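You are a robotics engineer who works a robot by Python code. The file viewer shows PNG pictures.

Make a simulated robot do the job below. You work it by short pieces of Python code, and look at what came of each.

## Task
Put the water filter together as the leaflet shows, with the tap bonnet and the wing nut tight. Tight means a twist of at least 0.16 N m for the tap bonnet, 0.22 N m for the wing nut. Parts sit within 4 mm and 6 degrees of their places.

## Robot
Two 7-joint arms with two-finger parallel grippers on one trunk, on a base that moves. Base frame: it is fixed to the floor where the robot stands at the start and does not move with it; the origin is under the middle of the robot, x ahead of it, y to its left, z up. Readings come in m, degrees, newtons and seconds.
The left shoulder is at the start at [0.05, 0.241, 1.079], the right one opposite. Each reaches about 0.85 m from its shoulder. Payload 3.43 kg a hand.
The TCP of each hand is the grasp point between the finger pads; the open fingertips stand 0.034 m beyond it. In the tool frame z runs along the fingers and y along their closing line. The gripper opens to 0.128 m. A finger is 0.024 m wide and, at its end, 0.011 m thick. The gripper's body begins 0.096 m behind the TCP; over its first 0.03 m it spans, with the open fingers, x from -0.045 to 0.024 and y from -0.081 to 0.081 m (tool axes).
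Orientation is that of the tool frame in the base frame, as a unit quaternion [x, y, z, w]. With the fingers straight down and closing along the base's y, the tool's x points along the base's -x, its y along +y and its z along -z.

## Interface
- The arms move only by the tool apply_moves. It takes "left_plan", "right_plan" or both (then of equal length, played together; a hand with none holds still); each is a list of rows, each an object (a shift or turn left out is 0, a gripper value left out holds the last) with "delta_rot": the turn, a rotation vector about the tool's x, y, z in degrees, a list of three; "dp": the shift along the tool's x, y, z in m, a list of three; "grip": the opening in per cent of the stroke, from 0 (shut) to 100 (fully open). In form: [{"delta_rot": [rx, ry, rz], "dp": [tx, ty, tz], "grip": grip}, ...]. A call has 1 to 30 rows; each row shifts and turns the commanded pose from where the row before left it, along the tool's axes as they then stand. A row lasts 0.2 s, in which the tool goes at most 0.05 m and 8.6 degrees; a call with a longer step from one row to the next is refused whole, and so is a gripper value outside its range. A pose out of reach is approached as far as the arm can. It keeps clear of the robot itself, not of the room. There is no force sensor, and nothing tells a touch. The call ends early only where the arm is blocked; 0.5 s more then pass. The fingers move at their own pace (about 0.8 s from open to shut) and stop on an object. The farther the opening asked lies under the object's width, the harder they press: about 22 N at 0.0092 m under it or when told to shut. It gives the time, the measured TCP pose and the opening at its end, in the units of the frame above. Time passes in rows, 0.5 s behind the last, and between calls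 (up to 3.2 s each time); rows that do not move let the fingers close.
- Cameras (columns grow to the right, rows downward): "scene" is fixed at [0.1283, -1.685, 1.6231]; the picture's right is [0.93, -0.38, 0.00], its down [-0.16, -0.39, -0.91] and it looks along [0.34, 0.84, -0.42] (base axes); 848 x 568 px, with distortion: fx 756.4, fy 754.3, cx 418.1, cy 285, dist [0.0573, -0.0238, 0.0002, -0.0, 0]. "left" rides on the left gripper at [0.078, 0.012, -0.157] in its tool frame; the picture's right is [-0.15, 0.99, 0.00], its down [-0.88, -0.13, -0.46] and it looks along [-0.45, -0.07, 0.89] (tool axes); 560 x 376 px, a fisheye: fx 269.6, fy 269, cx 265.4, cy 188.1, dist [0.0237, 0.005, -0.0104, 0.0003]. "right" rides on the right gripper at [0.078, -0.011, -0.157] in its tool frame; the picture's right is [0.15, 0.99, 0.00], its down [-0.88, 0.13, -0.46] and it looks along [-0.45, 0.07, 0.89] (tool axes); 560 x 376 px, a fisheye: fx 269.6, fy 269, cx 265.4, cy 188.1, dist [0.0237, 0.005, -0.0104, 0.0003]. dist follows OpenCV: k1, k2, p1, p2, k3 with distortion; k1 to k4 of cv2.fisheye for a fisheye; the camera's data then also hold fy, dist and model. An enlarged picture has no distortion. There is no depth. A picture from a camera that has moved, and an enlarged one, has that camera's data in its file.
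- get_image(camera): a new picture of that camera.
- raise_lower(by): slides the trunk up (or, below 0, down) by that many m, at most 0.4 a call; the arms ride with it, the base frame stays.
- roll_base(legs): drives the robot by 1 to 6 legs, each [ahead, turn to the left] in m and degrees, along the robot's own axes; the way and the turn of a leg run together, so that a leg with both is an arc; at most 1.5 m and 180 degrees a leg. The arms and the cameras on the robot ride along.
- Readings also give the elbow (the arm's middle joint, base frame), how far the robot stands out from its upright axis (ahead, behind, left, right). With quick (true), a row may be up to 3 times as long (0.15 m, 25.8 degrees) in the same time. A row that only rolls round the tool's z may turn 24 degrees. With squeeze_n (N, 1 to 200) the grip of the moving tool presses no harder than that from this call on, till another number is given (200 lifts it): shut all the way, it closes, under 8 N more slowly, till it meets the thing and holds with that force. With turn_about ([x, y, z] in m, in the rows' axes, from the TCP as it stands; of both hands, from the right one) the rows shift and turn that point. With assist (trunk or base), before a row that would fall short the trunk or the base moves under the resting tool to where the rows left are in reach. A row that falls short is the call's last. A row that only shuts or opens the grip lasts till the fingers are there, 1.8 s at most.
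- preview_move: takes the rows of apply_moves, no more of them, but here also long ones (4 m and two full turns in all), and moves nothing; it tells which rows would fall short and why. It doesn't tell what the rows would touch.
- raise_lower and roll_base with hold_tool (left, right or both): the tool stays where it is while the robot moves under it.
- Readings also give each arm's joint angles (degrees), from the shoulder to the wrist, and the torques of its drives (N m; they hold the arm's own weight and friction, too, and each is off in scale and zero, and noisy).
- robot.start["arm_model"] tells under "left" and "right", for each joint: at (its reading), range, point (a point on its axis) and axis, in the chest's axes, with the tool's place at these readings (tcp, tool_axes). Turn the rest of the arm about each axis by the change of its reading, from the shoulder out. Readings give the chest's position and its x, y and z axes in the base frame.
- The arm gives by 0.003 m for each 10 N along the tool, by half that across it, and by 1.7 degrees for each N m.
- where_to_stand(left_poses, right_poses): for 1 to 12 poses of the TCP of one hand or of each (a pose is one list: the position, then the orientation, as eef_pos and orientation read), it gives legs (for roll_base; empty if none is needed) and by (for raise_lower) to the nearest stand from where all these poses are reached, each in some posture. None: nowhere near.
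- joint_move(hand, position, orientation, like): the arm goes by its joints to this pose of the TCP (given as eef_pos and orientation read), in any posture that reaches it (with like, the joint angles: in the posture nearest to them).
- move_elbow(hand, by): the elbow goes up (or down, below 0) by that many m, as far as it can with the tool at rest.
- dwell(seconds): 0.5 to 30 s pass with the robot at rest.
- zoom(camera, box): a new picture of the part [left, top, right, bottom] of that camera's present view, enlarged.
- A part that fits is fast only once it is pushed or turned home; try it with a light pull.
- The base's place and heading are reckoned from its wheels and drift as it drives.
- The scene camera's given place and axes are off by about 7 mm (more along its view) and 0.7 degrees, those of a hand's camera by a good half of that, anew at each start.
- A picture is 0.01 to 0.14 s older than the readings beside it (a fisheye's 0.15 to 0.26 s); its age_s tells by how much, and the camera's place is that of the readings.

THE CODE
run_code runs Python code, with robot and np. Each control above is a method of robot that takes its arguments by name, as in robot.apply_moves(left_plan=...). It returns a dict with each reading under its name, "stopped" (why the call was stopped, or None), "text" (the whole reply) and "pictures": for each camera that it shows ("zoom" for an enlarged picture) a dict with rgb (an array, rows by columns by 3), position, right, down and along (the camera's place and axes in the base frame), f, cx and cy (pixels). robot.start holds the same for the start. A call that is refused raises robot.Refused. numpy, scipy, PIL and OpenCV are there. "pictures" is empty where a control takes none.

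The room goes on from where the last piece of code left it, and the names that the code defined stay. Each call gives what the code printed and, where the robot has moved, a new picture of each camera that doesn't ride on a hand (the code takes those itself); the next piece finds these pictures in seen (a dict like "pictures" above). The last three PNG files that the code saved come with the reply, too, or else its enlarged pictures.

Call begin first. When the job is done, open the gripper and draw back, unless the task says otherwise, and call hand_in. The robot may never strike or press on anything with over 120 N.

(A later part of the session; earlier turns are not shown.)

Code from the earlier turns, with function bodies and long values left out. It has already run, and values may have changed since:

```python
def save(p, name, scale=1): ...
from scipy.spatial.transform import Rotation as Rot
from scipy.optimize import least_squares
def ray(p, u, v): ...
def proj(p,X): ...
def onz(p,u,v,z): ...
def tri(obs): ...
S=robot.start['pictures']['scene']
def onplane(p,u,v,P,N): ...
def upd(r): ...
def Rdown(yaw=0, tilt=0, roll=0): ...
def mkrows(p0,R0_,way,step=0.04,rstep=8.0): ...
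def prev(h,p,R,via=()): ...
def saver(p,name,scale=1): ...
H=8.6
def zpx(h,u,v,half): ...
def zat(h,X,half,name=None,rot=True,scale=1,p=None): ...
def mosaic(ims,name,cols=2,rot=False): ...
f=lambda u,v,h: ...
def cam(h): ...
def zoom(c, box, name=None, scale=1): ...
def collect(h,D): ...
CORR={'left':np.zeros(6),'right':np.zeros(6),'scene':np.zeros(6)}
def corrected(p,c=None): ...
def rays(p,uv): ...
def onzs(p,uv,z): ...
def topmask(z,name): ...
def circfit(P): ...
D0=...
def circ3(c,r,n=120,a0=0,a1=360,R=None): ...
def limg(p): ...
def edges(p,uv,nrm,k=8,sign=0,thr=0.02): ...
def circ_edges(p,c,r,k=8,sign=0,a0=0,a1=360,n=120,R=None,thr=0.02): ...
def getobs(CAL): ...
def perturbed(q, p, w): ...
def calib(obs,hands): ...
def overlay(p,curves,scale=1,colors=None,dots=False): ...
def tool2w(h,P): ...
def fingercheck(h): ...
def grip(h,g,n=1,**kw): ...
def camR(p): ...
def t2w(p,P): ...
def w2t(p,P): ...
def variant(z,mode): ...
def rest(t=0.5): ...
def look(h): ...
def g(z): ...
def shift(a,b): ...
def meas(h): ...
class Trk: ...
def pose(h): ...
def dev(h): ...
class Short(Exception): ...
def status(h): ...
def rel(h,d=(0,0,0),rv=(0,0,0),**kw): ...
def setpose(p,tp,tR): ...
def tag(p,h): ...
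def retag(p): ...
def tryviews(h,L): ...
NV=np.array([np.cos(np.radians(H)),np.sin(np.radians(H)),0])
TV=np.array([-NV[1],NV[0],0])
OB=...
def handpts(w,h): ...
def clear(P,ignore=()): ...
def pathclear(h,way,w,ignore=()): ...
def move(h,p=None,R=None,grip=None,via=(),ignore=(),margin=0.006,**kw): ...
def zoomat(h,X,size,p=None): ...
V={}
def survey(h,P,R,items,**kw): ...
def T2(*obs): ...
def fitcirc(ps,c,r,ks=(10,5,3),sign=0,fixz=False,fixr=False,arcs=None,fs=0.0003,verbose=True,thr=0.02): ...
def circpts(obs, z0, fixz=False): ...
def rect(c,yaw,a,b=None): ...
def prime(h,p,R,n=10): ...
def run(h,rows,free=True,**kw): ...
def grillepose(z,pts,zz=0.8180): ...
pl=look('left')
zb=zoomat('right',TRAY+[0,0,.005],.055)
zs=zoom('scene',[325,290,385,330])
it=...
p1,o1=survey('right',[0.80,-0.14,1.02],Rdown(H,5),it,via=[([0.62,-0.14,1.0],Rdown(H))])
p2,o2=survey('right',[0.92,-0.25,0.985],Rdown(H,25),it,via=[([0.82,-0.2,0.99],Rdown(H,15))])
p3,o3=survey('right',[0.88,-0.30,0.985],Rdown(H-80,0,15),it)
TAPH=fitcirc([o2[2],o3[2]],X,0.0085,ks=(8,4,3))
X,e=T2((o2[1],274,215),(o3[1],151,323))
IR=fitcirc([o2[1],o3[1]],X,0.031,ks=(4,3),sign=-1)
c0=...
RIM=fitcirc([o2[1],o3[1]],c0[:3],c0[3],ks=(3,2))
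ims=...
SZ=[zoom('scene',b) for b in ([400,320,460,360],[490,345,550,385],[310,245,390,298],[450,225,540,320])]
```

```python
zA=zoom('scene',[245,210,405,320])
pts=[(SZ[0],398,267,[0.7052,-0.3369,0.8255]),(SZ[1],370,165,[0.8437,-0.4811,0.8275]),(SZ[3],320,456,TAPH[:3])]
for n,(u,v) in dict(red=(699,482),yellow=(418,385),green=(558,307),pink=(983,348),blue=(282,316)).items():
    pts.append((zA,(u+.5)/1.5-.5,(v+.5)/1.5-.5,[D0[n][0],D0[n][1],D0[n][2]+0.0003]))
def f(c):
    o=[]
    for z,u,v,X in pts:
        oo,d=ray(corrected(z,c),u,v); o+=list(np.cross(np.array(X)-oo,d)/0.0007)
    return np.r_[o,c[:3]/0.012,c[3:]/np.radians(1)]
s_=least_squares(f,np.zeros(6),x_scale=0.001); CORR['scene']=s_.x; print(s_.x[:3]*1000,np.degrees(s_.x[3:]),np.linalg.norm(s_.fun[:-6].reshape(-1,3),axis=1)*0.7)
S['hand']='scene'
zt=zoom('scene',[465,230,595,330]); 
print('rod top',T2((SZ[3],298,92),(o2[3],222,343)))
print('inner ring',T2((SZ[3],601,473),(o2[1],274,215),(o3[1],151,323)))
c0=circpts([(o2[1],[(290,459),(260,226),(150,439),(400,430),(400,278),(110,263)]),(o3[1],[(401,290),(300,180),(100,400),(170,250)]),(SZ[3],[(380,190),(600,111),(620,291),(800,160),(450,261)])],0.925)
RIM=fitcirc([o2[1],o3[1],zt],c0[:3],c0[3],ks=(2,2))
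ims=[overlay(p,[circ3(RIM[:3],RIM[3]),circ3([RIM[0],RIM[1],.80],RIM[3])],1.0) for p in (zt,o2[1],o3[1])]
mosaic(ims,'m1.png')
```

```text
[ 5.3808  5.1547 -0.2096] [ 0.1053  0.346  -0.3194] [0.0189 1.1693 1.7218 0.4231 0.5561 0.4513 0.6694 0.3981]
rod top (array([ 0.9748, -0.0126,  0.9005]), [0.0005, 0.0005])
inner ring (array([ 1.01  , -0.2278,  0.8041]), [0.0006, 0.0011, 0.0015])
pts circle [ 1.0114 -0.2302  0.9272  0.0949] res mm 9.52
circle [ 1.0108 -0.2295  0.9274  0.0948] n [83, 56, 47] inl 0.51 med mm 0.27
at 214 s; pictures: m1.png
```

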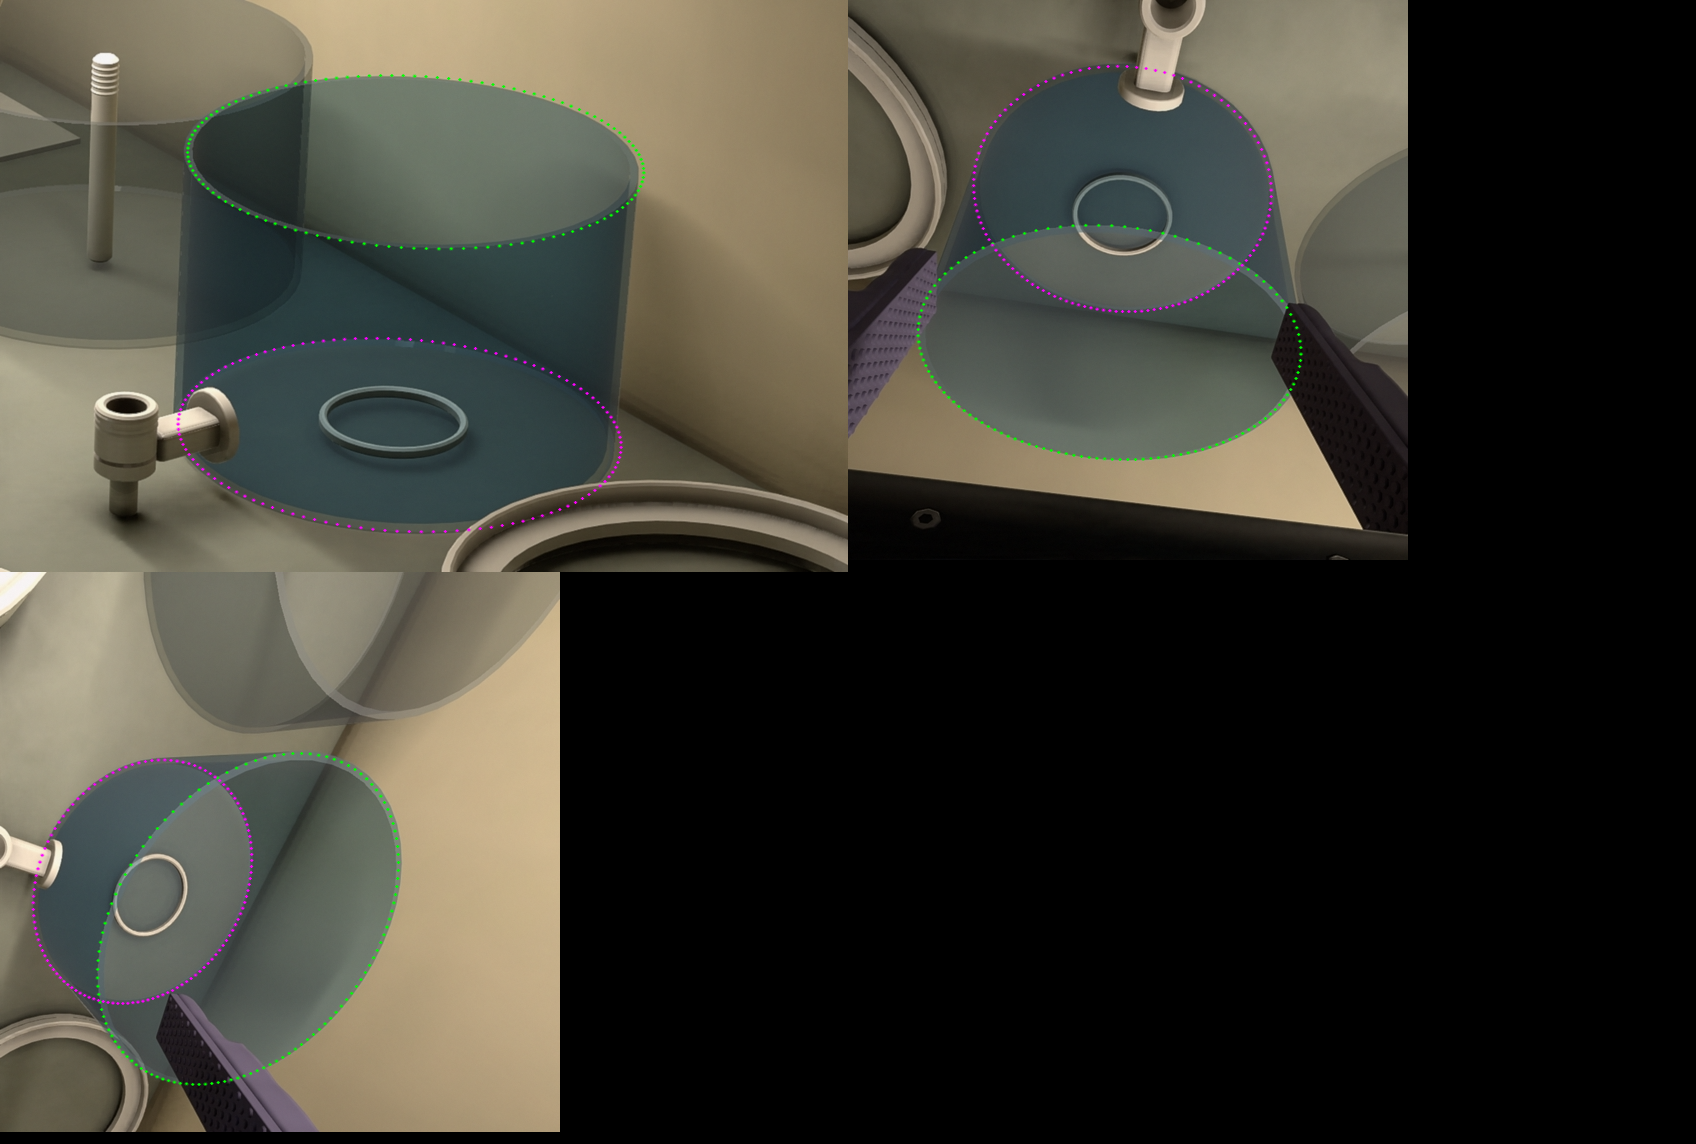

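```python
TANK=np.array([1.0098,-0.2288,0.927]); OB['tank']=[TANK[0],TANK[1],.096,.8,.927,0.0925]; OB['tap']=[.8695,-.2484,.015,.8,.847,0]; OB['taparm']=[.897,-.2445,.017,.8,.85,0]
OB['upper']=[.9748,-.0126,.096,.8,.915,0.0925]; OB['rod']=[.9748,-.0126,.006,.8,.901,0]
move('right',[0.70,-0.40,1.02],Rdown(H-40))
move('left',[0.76,0.04,1.02],Rdown(H,0,-5)); pl=look('left'); zb=zoomat('left',[.74,-.098,.868],.125,pl)
zs=zoom('scene',[350,250,460,325])
mosaic([zs,zb,o1[0]],'m1.png')
for P,R in [([0.80,0.08,1.12],Rdown(H-15,75)),([0.80,0.05,1.10],Rdown(H-20,65))]:
    try: move('left',P,R,via=[([0.72,0.06,1.06],Rdown(H-5,30))]); break
    except Short: pass
pl=look('left'); save(pl,'l.png',2.5)
```

```text
right cmd [ 0.7  -0.4   1.02] z [-0.  0. -1.] yaw -31.40 dev [ 1.1 -0.2  1.7] [ 0.11 -0.03  0.18] w 0.1282 q [112.3, 64.6, -82.7, 109.5, -70.7, 111.9, -90.6] elb [0.5391, -0.6271, 1.1357] cz 1.0792
CLEARANCE {'cabinet': 0.0056}
Traceback (most recent call last):
  File "code45", line 4, in <module>
    move('left',[0.76,0.04,1.02],Rdown(H,0,-5)); pl=look('left'); zb=zoomat('left',[.74,-.098,.868],.125,pl)
    ~~~~^^^^^^^^^^^^^^^^^^^^^^^^^^^^^^^^^^^^^^^
  File "code27", line 45, in move
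    if bad: print('CLEARANCE',bad); raise Short()
                                    ^^^^^^^^^^^^^
Short
at 215 s; pictures: scene
```

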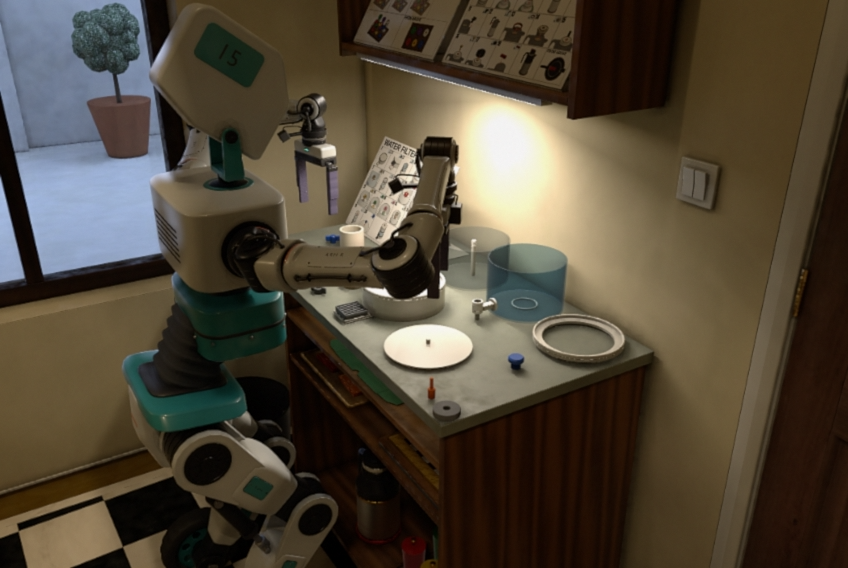

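```python
move('right',[0.80,-0.40,0.96],Rdown(H-40))
move('left',[0.75,0.04,0.99],Rdown(H,0,-5)); pl=look('left'); zb=zoomat('left',[.74,-.098,.868],.125,pl)
zs=zoom('scene',[350,250,460,325])
mosaic([zs,zb,o1[0]],'m1.png')
for P,R in [([0.80,0.08,1.12],Rdown(H-15,75)),([0.80,0.05,1.10],Rdown(H-20,65))]:
    try: move('left',P,R,via=[([0.72,0.06,1.04],Rdown(H-5,30))]); break
    except Short: pass
pl=look('left'); save(pl,'l.png',2.5)
```

```text
right cmd [ 0.8  -0.4   0.96] z [-0. -0. -1.] yaw -31.40 dev [ 0.5 -0.4  1.2] [-0.02  0.36 -0.03] w 0.1282 q [103.8, 55.6, -88.3, 90.5, -81.6, 103.3, -103.9] elb [0.5813, -0.5908, 1.1281] cz 1.0798
left cmd [0.75 0.04 0.99] z [ 0.013 -0.086 -0.996] yaw 8.60 dev [ 1.2 -0.1  0.7] [ 0.16  0.03 -0.21] w 0.1281 q [115.0, 26.9, -100.8, 82.4, -65.3, 89.9, -126.0] elb [0.5255, 0.2583, 1.1947] cz 1.0821
left cmd [0.8  0.08 1.12] z [ 0.96  -0.108 -0.259] yaw -6.40 dev [-0.3 -0.1  0.3] [-0.09 -0.02  0.11] w 0.1281 q [121.6, 54.2, -103.7, 127.8, -141.1, 57.1, -98.3] elb [0.4177, 0.36, 1.1812] cz 1.0822
at 221 s; pictures: scene, m1.png, l.png
```

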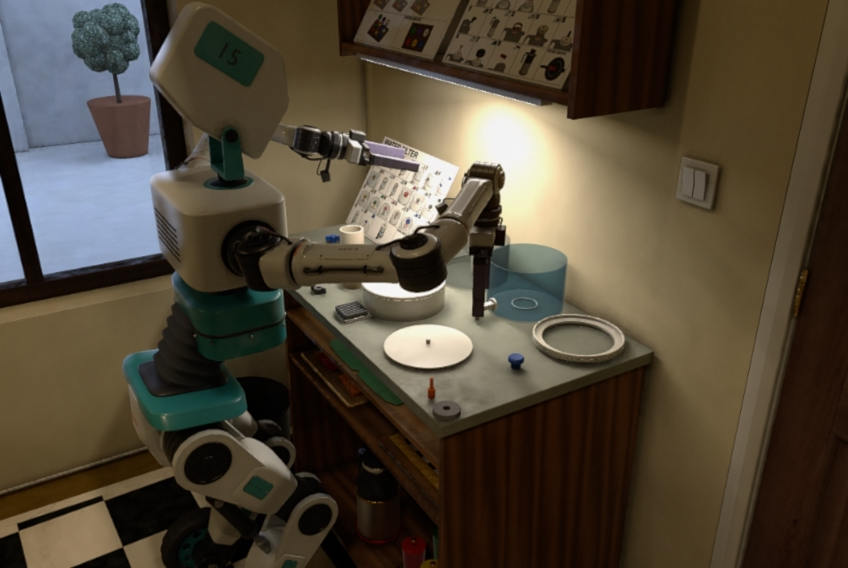

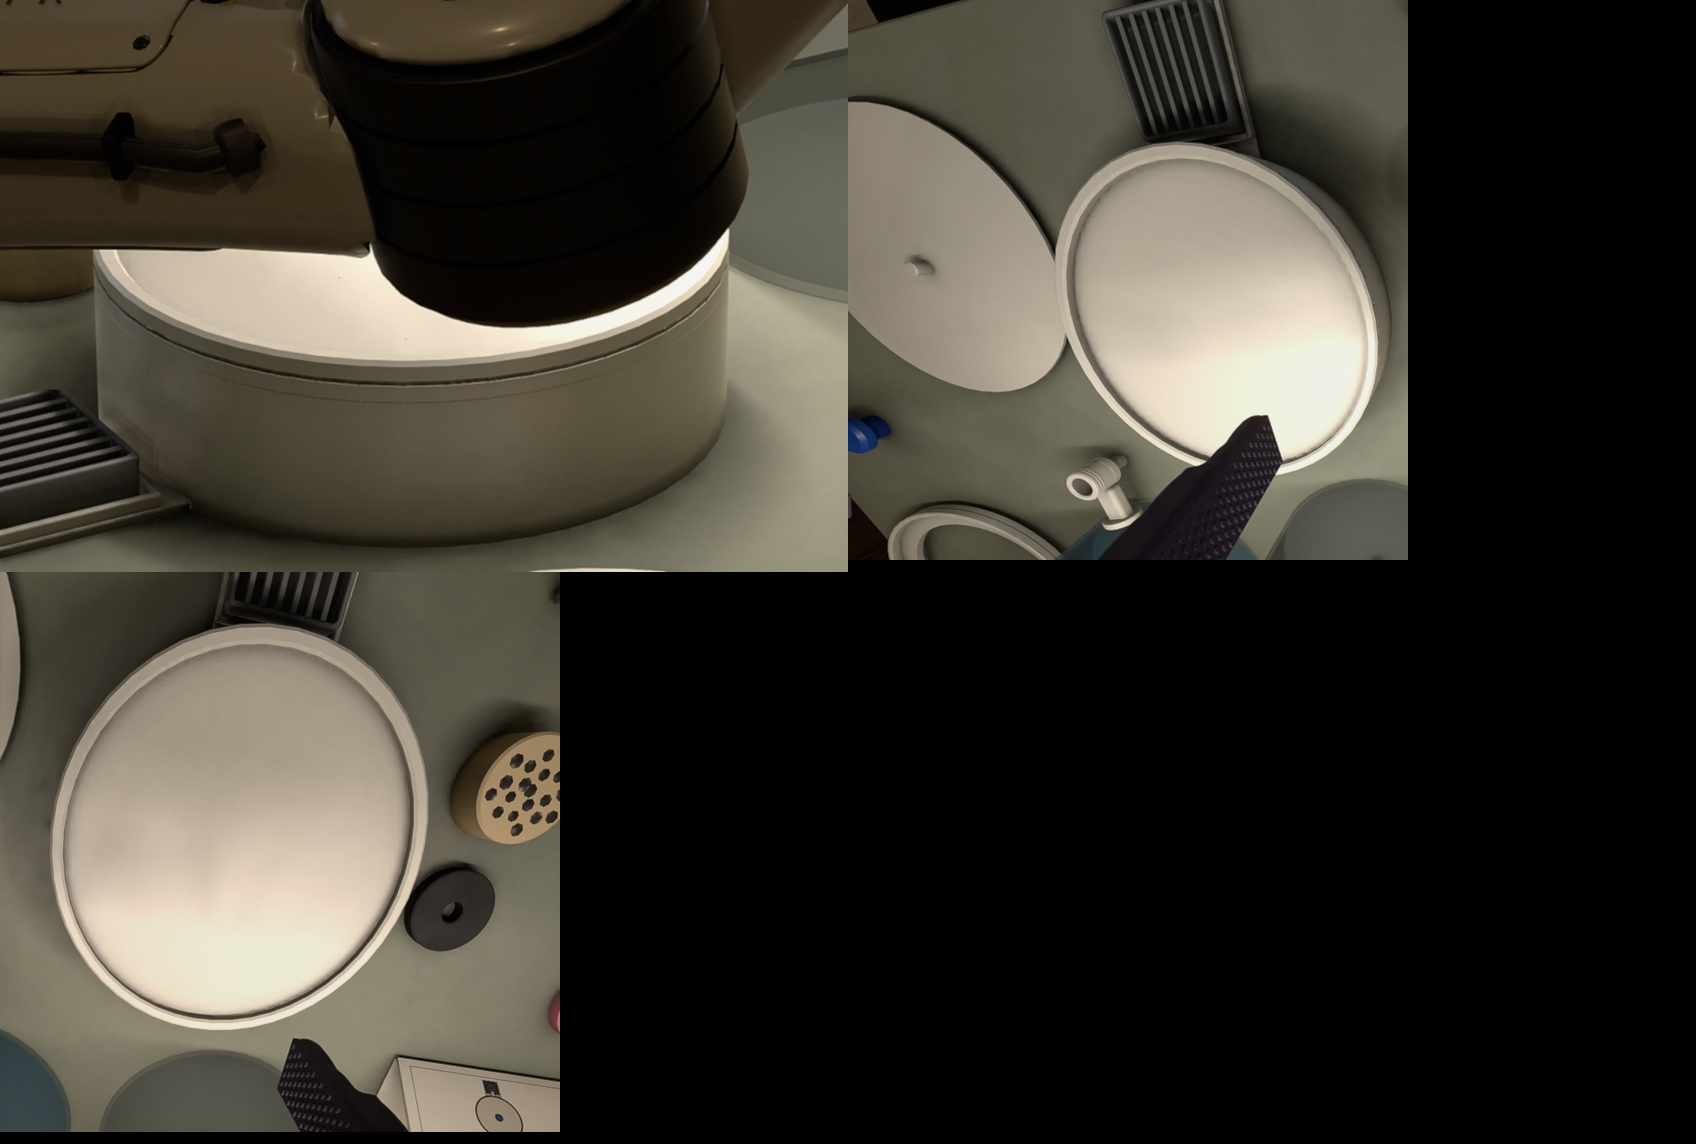

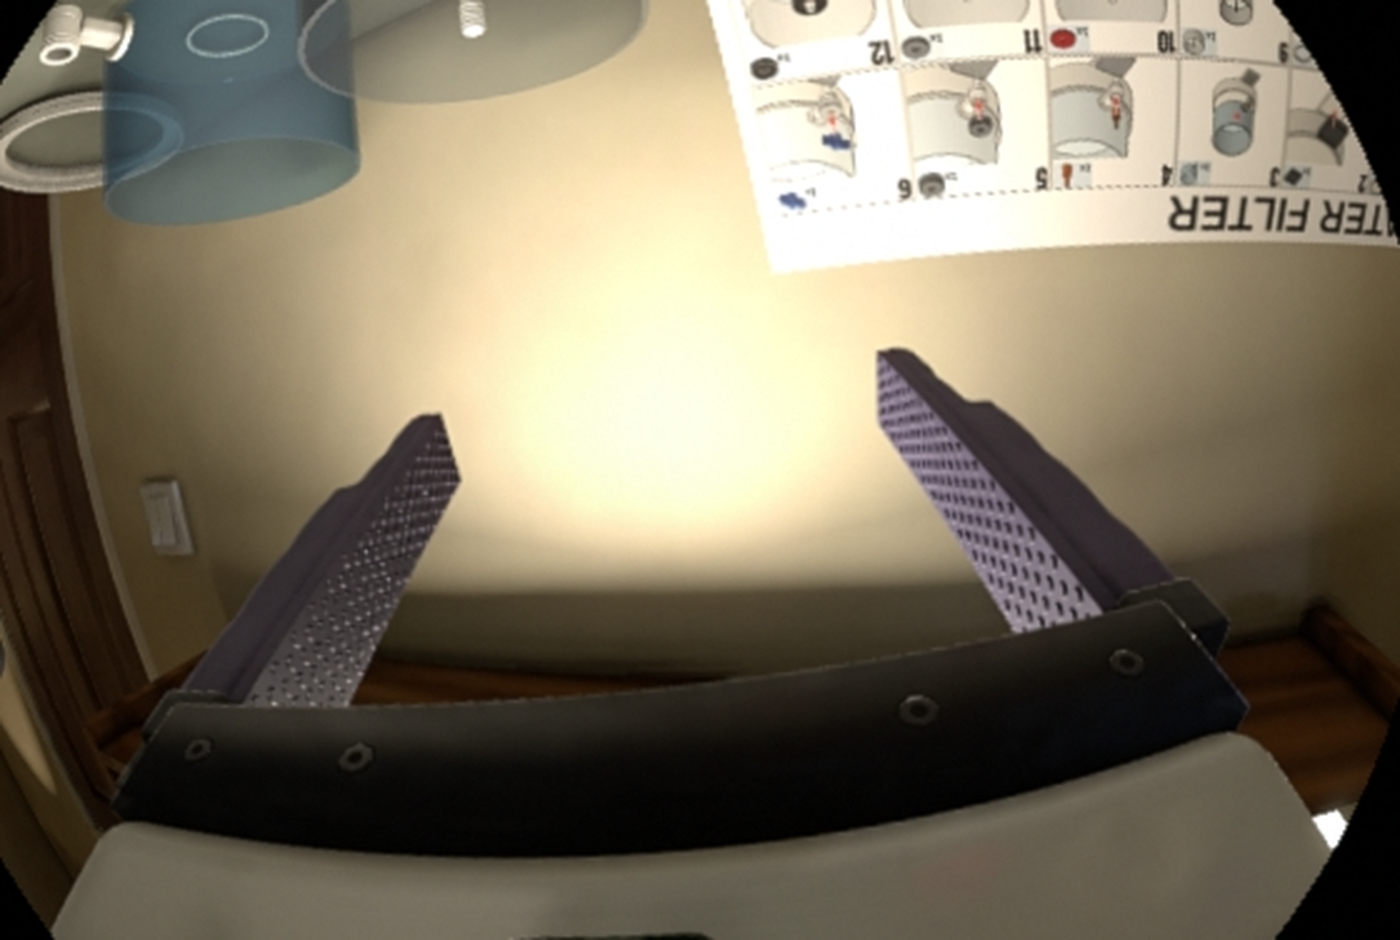

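```python
for a,b in [((569,118),(85,722)),((665,105),(205,655)),((361,58),(1318,815))]:
    X,e=T2((S,*a),(pl,b[0]/2.5,b[1]/2.5)); print(X,e,'a',X@NV,'b',X@TV)
c0=circpts([(o1[0],[(52,270),(428,230),(255,52),(215,457),(100,395),(380,100)]),(zb,[(208,260),(330,143),(529,350),(440,472),(260,410)]),(zs,[(400,366),(150,305),(650,320)])],0.866)
BASE=fitcirc([o1[0],zb,zs],c0[:3],c0[3],ks=(2,2))
ims=[overlay(p,[circ3(BASE[:3],BASE[3]),circ3(BASE[:3]-[0,0,.006],.0975),circ3([BASE[0],BASE[1],.80],BASE[3]+.001)],1.0) for p in (zs,zb,o1[0])]
mosaic(ims,'m1.png')
move('left',[0.62,0.22,1.0],Rdown(H+10),via=[([0.72,0.08,1.04],Rdown(H-5,30))])
```

```text
[ 0.9227 -0.4902  1.3169] [0.0027, 0.0027] a 0.8390426250227212 b -0.6226265827817865
[ 1.1125 -0.5175  1.3338] [0.0022, 0.0022] a 1.022575076561517 b -0.6780005953278716
[0.8131 0.3554 1.3227] [0.0113, 0.0113] a 0.8570641888718069 b 0.22977889592385908
pts circle [ 0.7403 -0.0996  0.863   0.1021] res mm 4.34
circle [ 0.7411 -0.0993  0.8632  0.1024] n [103, 77, 19] inl 0.55 med mm 0.22
left cmd [0.62 0.22 1.  ] z [ 0. -0. -1.] yaw 18.60 dev [-0.8 -0.2 -0.8] [-0.44 -0.07  0.04] w 0.1281 q [128.1, 62.7, -107.6, 109.0, -68.3, 99.8, -124.6] elb [0.3751, 0.3833, 1.1768] cz 1.0811
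at 224 s; pictures: scene, m1.png
```

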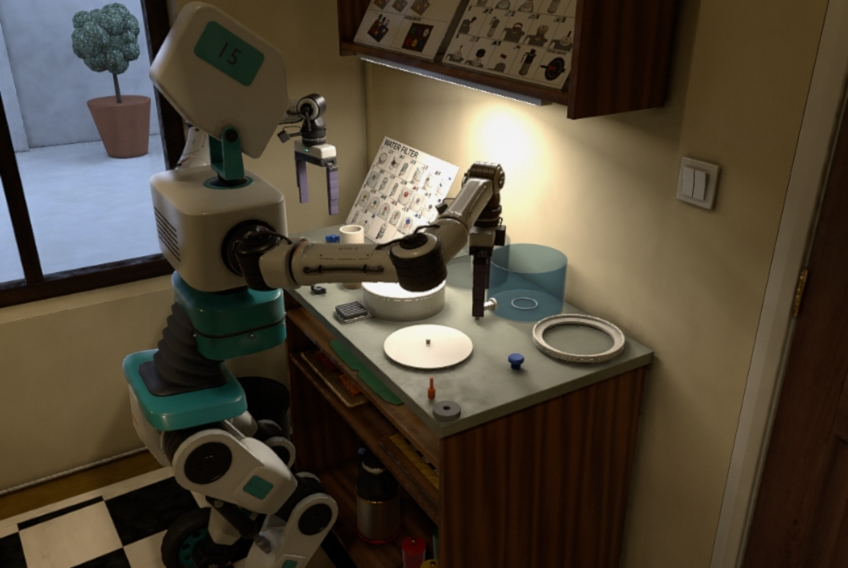

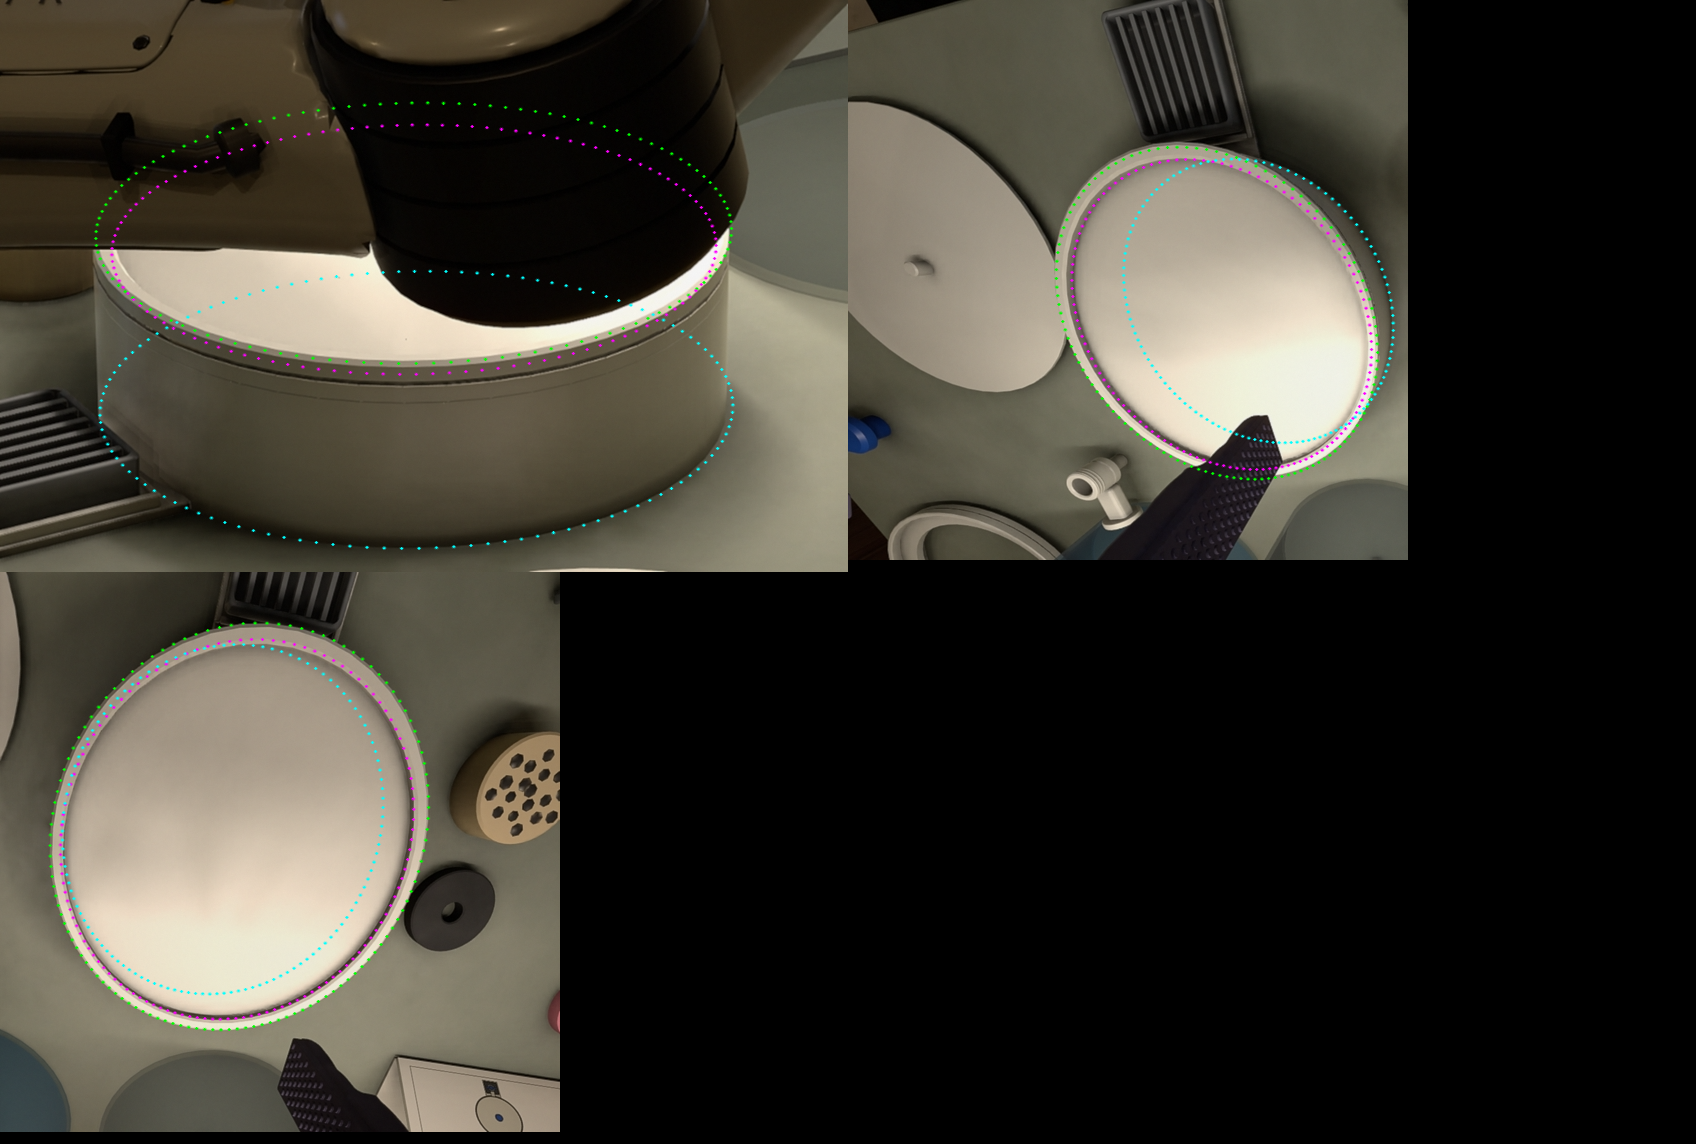

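```python
STAND=np.array([0.7405,-0.0995,0.864]); OB['base']=[STAND[0],STAND[1],.103,.8,.865,0]
for zz in (1.22,1.24,1.26): print(zz,proj(corrected(S),[0.8,-0.4,zz]))
ty=7.95; dirv=lambda a:np.array([np.cos(np.radians(a)),np.sin(np.radians(a)),0])
GP=TANK-0.0945*dirv(ty)
move('right',[GP[0],GP[1],0.975],Rdown(ty-90),grip=28,via=[([0.84,-0.33,0.98],Rdown(-60))])
p=look('right'); z=zoomat('right',GP,.04,p); z2=zoomat('right',TANK-[0.03,0,0.05],.14,p)
cur=[circ3(TANK,.096,360),circ3(TANK,.093,360),circ3(TAPH[:3],TAPH[3])]
mosaic([overlay(z,cur,1.5),overlay(z2,cur,1.5)],'m1.png')
```

```text
1.22 [[485.5965 166.0178]]
1.24 [[485.9311 155.9364]]
1.26 [[486.2711 145.7324]]
right cmd [ 0.9162 -0.2419  0.975 ] z [-0. -0. -1.] yaw -82.05 dev [ 0.3  0.4 -0.1] [-0.24  0.06 -0.08] w 0.0356 q [102.9, 14.4, -90.3, 39.2, -84.3, 101.7, -63.8] elb [0.6633, -0.3895, 1.1482] cz 1.0811
at 226 s; pictures: scene, m1.png
```

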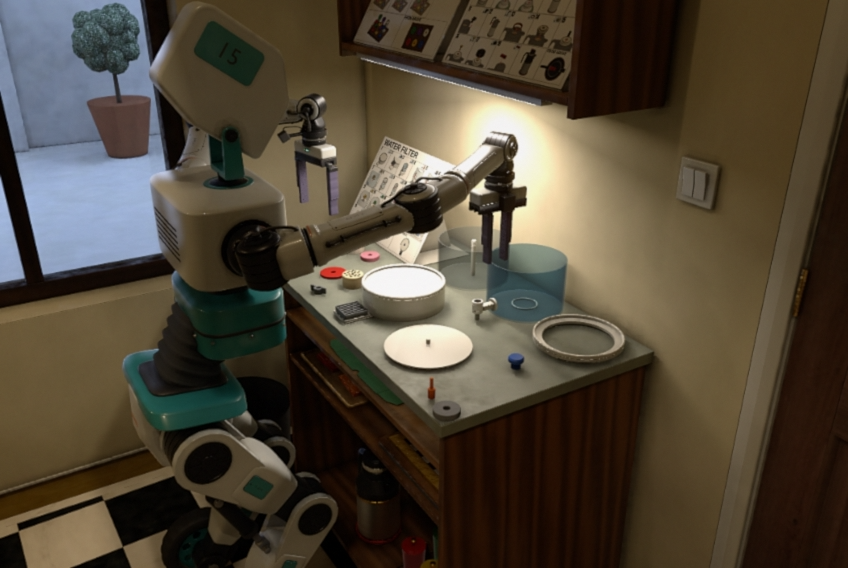

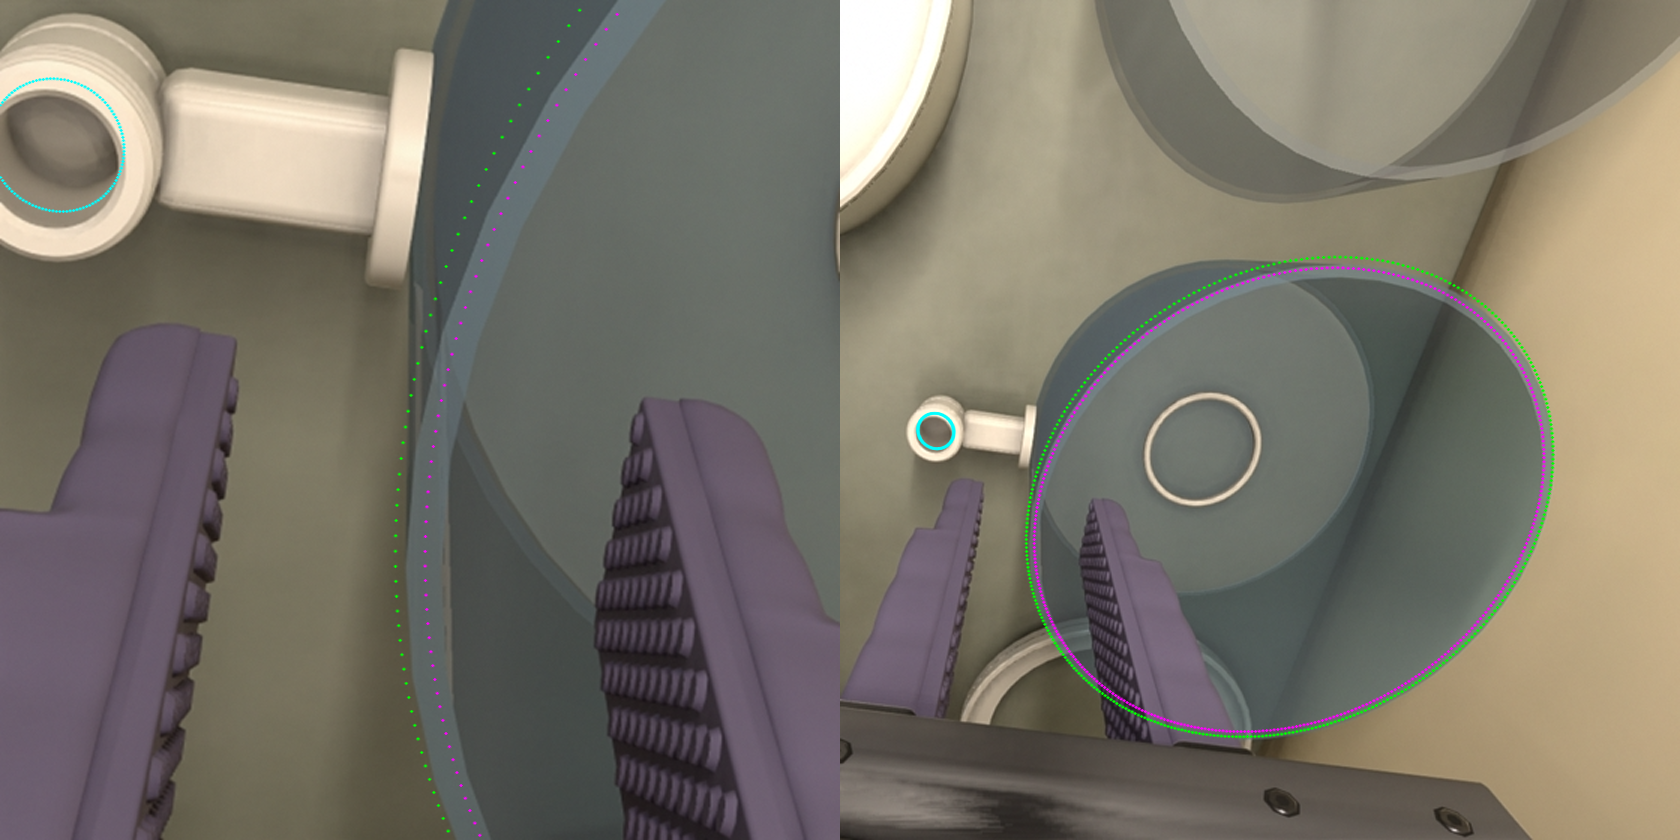

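```python
c=circpts([(z2,np.array([(1032,545),(1060,430),(1180,310),(1330,265),(1480,308),(1548,440),(1500,615),(1300,732),(1130,715)])/1.5-[560,0])],0.927,fixz=True)
c=fitcirc([z2],c[:3],c[3],ks=(2,2),fixz=True)
t=fitcirc([z2],TAPH[:3],TAPH[3],ks=(3,2),fixz=True)
TANK=c[:3].copy(); ty=np.degrees(np.arctan2(*(TANK-t[:3])[[1,0]])); print(ty,np.linalg.norm((TANK-t[:3])[:2]))
OB['tank']=[TANK[0],TANK[1],.0947,.8,.927,0.0905]
GP=TANK-0.0922*dirv(ty); print(GP)
move('right',[GP[0],GP[1],0.965],Rdown(ty-90))
move('right',[GP[0],GP[1],0.904],Rdown(ty-90),step=0.015)
print(grip('right',0)); rest(); status('right')
p=cam('right'); z0=zoomat('right',TANK-[0.03,0,0.09],.15,p); zs=zoom('scene',[455,200,605,330])
mosaic([z0,zs],'m1.png')
```

```text
pts circle [ 1.0119 -0.2307  0.927   0.0958] res mm 1.69
circle [ 1.0112 -0.2304  0.927   0.0958] n [110] inl 0.93 med mm 0.1
circle [ 0.8692 -0.2505  0.8457  0.0086] n [120] inl 1.0 med mm 0.04
8.051708016994406 0.14344298058381388
[ 0.9199 -0.2433  0.927 ]
right cmd [ 0.9199 -0.2433  0.965 ] z [-0. -0. -1.] yaw -81.95 dev [-0.7  0.6 -0.4] [ 0.   -0.   -0.03] w 0.0356 q [102.0, 14.3, -90.6, 38.6, -84.7, 100.6, -64.4] elb [0.6639, -0.3894, 1.1447] cz 1.0811
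right cmd [ 0.9199 -0.2433  0.904 ] z [-0. -0. -1.] yaw -81.95 dev [-0.2 -0.1 -0.7] [-0.16 -0.01 -0.02] w 0.0356 q [96.4, 17.0, -91.5, 44.5, -86.1, 94.7, -61.7] elb [0.668, -0.4011, 1.113] cz 1.0811
0.0042
right cmd [ 0.9199 -0.2433  0.904 ] z [-0. -0. -1.] yaw -81.95 dev [ 0.5  0.3 -0.5] [-0.32 -0.02  0.06] w 0.0042 q [96.4, 17.4, -91.6, 45.2, -86.1, 94.6, -61.6] elb [0.6651, -0.4038, 1.1121] cz 1.0811
at 230 s; pictures: scene, m1.png
```

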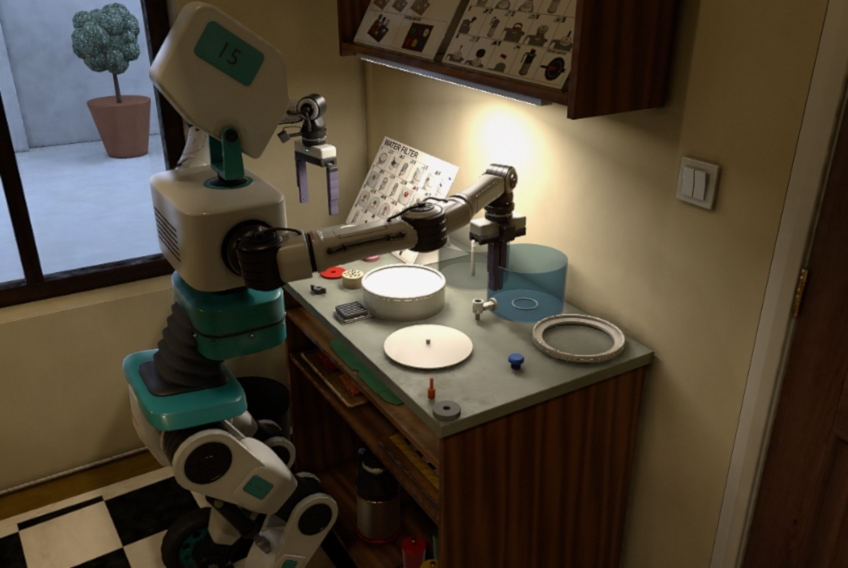

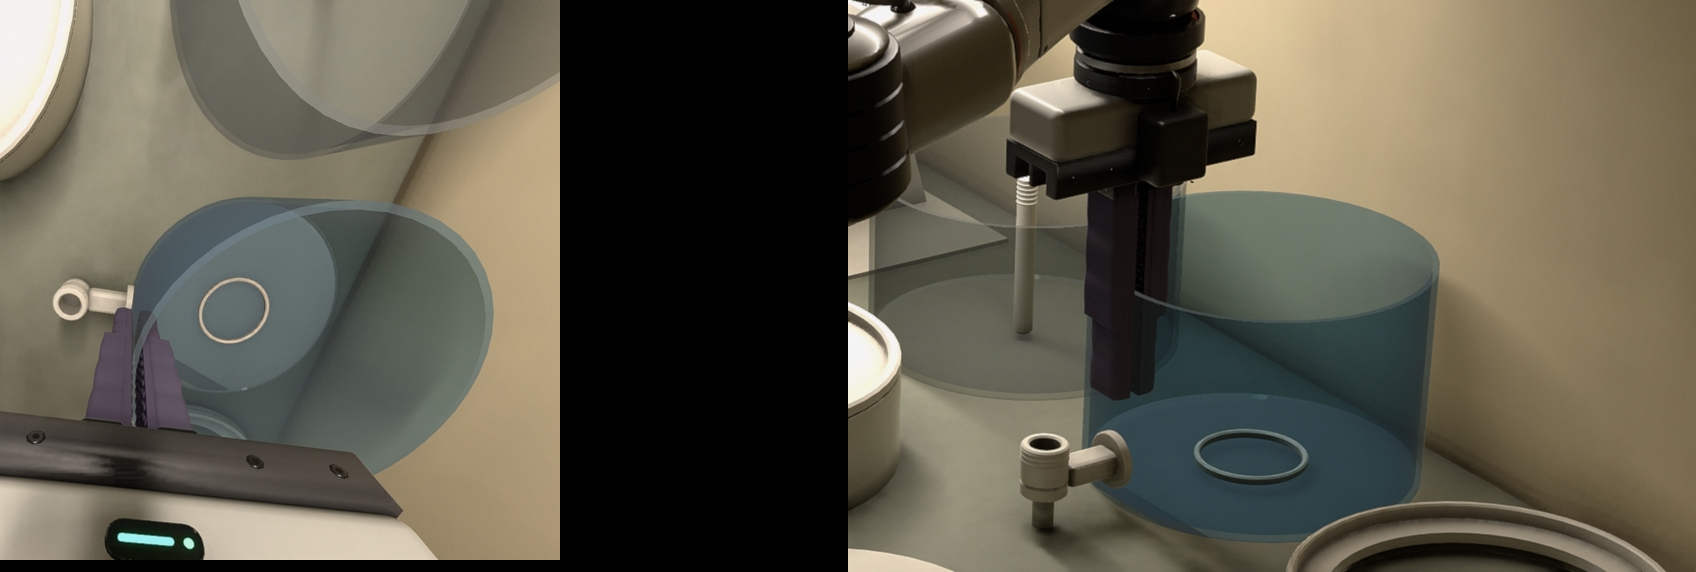

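```python
def fitmodel(ps,circs,c,R,ks=(6,3,2),dof=(0,1,2,3,4,5),fs=0.0003,prior=None,verbose=True):
    # circs: (centre in object frame, radius, sign, arcs or None); returns object pose in the base frame
    c=np.array(c,float); Q=[corrected(p) for p in ps]; dof=list(dof); c00=c.copy(); R00=R
    for k in ks:
        E=[]
        for p,q in zip(ps,Q):
            for cc,r,sg,arcs in circs:
                for a0,a1 in (arcs or [(0,360)]):
                    e=circ_edges(p,c+R.apply(cc),r,k,sg,a0,a1,n=max(8,int((a1-a0)/4)),R=R)
                    if len(e): E.append((rays(q,e),np.array(cc,float),r))
        def un(y):
            x=np.zeros(6); x[dof]=y; return c+x[:3],Rot.from_rotvec(x[3:])*R
        def f(y):
            c1,R1=un(y); o=[]; Ri=R1.inv()
            for (oo,d),cc,r in E:
                o1_=Ri.apply(oo-c1)-cc; d1=Ri.apply(d); P=o1_+d1*(-o1_[2]/d1[:,2])[:,None]; o.append(np.hypot(P[:,0],P[:,1])-r)
            return np.concatenate(o)
        s_=least_squares(f,np.zeros(len(dof)),loss='cauchy',f_scale=fs,x_scale=0.001); c,R=un(s_.x)
    if verbose: print('pose',c,'tilt x,y / yaw',R.as_euler('xyz',degrees=True).round(2),'n',len(s_.fun),'inl',(np.abs(s_.fun)<fs).mean().round(2),'med',(np.median(np.abs(s_.fun))*1000).round(2))
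    return c,R
def mcurves(circs,c,R,n=120): return [circ3(c+R.apply(cc),r,n,R=R) for cc,r,_,_ in circs]
Rz=lambda a:Rot.from_euler('z',a,degrees=True)
rim=fitcirc([z0],TANK+[.001,0,0],.0958,ks=(5,3,2),fixz=True); ir=fitcirc([z0],[TANK[0],TANK[1],0.8075],.032,ks=(5,3,2),fixz=True,sign=-1); t=fitcirc([z0],t[:3],t[3],ks=(5,3,2),fixz=True)
ty0=np.degrees(np.arctan2(*(rim-t)[[1,0]])); print(ty0,np.linalg.norm((rim-t)[:2]))
TM=[([0,0,.127],rim[3],0,None),(Rz(-ty0).apply(ir[:3]-[rim[0],rim[1],.8]),ir[3],-1,None),(Rz(-ty0).apply(t[:3]-[rim[0],rim[1],.8]),t[3],0,None)]
c_in=w2t(z0,[rim[0],rim[1],.8]); R_in=z0['tR'].inv()*Rz(ty0)
for n in('tank','tap','taparm'): OB.pop(n)
rel('right',[0,0,0.015],step=0.005,free=False)
p=look('right'); z1=zoomat('right',t2w(p,c_in)+[-0.03,0,0.04],.15,p)
c,R=fitmodel([z1],TM,t2w(z1,c_in),z1['tR']*R_in); print(c_in,w2t(z1,c),((z1['tR'].inv()*R)*R_in.inv()).as_rotvec(degrees=True))
zs=zoom('scene',[455,200,605,330])
mosaic([overlay(z1,mcurves(TM,c,R)),overlay(zs,mcurves(TM,c,R)+[circ3(c,.0958,R=R)])],'m1.png')
```

```text
circle [ 1.014  -0.2317  0.927   0.0964] n [86] inl 0.76 med mm 0.15
circle [ 1.0116 -0.2299  0.8075  0.0319] n [120] inl 0.99 med mm 0.05
circle [ 0.8706 -0.2506  0.8457  0.0086] n [120] inl 1.0 med mm 0.03
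7.527654157568078 0.14466464480821037
right cmd [ 0.9199 -0.2433  0.919 ] z [ 0. -0. -1.] yaw -81.95 dev [-0.9  0.4 -0.2] [-0.33  0.14  0.06] w 0.0042 q [97.8, 16.6, -91.2, 43.6, -85.7, 96.4, -62.3] elb [0.6656, -0.403, 1.1191] cz 1.0811
pose [ 1.0126 -0.2327  0.8144] tilt x,y / yaw [-0.13  0.35  7.49] n 249 inl 0.87 med 0.09
[-0.0017  0.0948  0.104 ] [-0.0017  0.0948  0.104 ] [0.1085 0.0169 0.0835]
at 232 s; pictures: scene, m1.png
```

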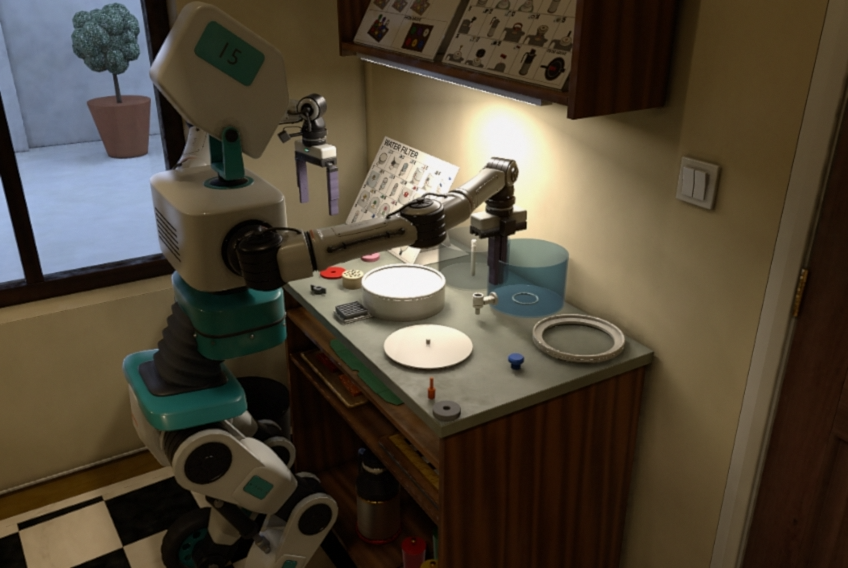

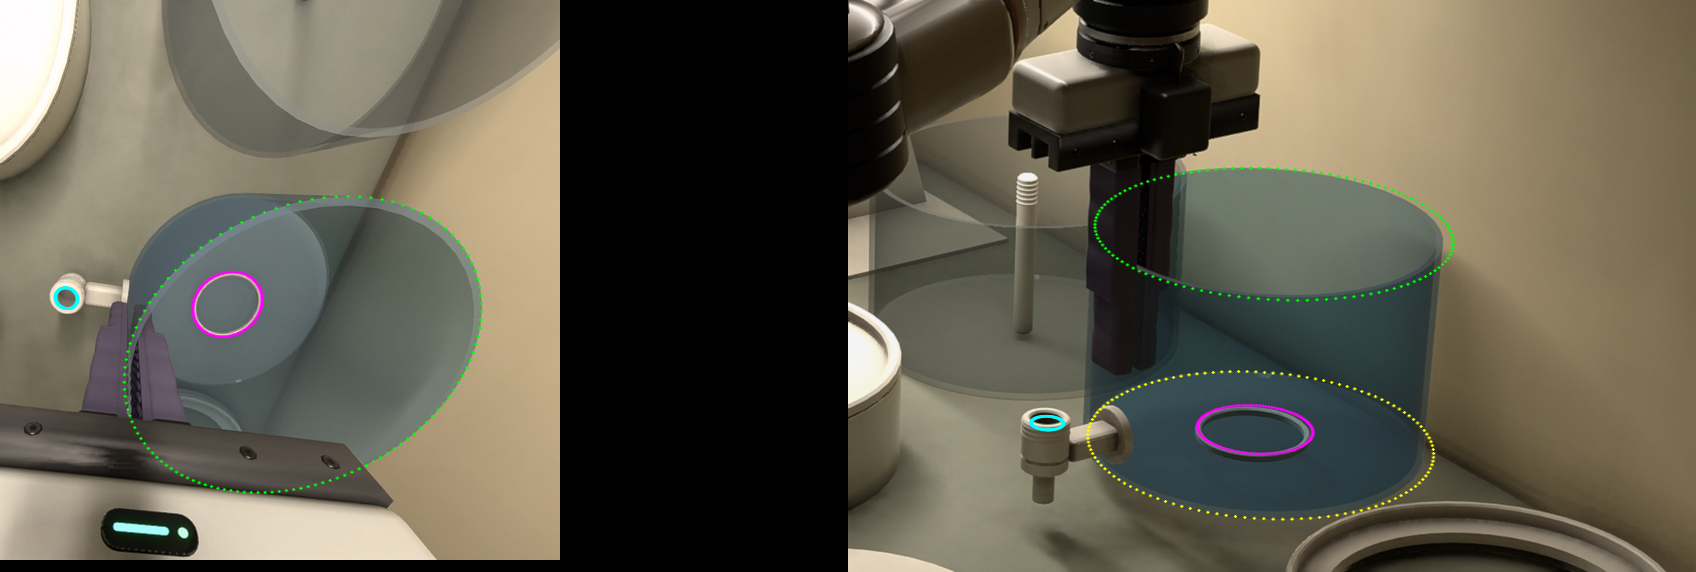

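```python
rim=fitcirc([z0],[1.012,-.230,.9295],.0945,ks=(5,3,2),fixz=True)
C0=np.array([(rim[0]+ir[0])/2,(rim[1]+ir[1])/2,0.8]); ty0=np.degrees(np.arctan2(*(C0-t[:3])[[1,0]])); print(C0,ty0,np.linalg.norm((C0-t[:3])[:2]))
TM=[([0,0,.1295],rim[3],0,None),([0,0,.0075],ir[3],-1,None),(Rz(-ty0).apply(t[:3]-C0),t[3],0,None)]
c_in=w2t(z0,C0); R_in=z0['tR'].inv()*Rz(ty0)
def handfor(c,R,c_in,R_in):
    Rt=R*R_in.inv(); return np.array(c)-Rt.apply(c_in),Rt
SY=7.1
w1=handfor([C0[0],C0[1],0.835],Rz(ty0),c_in,R_in); w2=handfor([0.99,-0.235,0.882],Rz(ty0),c_in,R_in); w3=handfor([0.83,-0.225,0.885],Rz(ty0),c_in,R_in); w4=handfor([STAND[0],STAND[1],0.885],Rz(SY),c_in,R_in)
move('right',*w4,via=[w1,w2,w3],step=0.015,free=False)
move('left',[0.72,0.14,1.0],Rdown(H,0,-20))
p=look('right'); z1=zoomat('right',t2w(p,c_in)+[-0.03,0,0.04],.16,p)
pl=cam('left'); zl=zoomat('left',STAND+[0,0.03,0.02],.13,pl); zs=zoom('scene',[330,190,480,330])
c,R=fitmodel([z1],TM,t2w(z1,c_in),z1['tR']*R_in)
cur=mcurves(TM,c,R)+[circ3(c,.0945,R=R),circ3(STAND,.1024)]
mosaic([overlay(x,cur) for x in (z1,zl,zs)],'m1.png')
```

```text
circle [ 1.0119 -0.2305  0.9295  0.0947] n [86] inl 0.76 med mm 0.14
[ 1.0118 -0.2302  0.8   ] 8.235698178761535 0.14265056696329567
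right cmd [ 0.6483 -0.1108  0.989 ] z [ 0. -0. -1.] yaw -83.08 dev [-0.4 -0.3 -0.3] [0.01 0.   0.14] w 0.004 q [109.1, 17.6, -84.7, 101.2, -69.8, 97.0, -2.7] elb [0.6513, -0.4084, 1.1827] cz 1.0808
left cmd [0.7201 0.14   0.9999] z [ 0.051 -0.338 -0.94 ] yaw 8.60 dev [ 1.7 -0.2 -1. ] [-0.13  0.53 -0.19] w 0.1281 q [116.4, 50.0, -102.9, 89.2, -57.3, 85.7, -141.4] elb [0.4436, 0.3531, 1.1745] cz 1.0825
pose [ 0.7392 -0.1005  0.885 ] tilt x,y / yaw [0.23 0.06 7.41] n 238 inl 0.73 med 0.15
at 239 s; pictures: scene, m1.png
```

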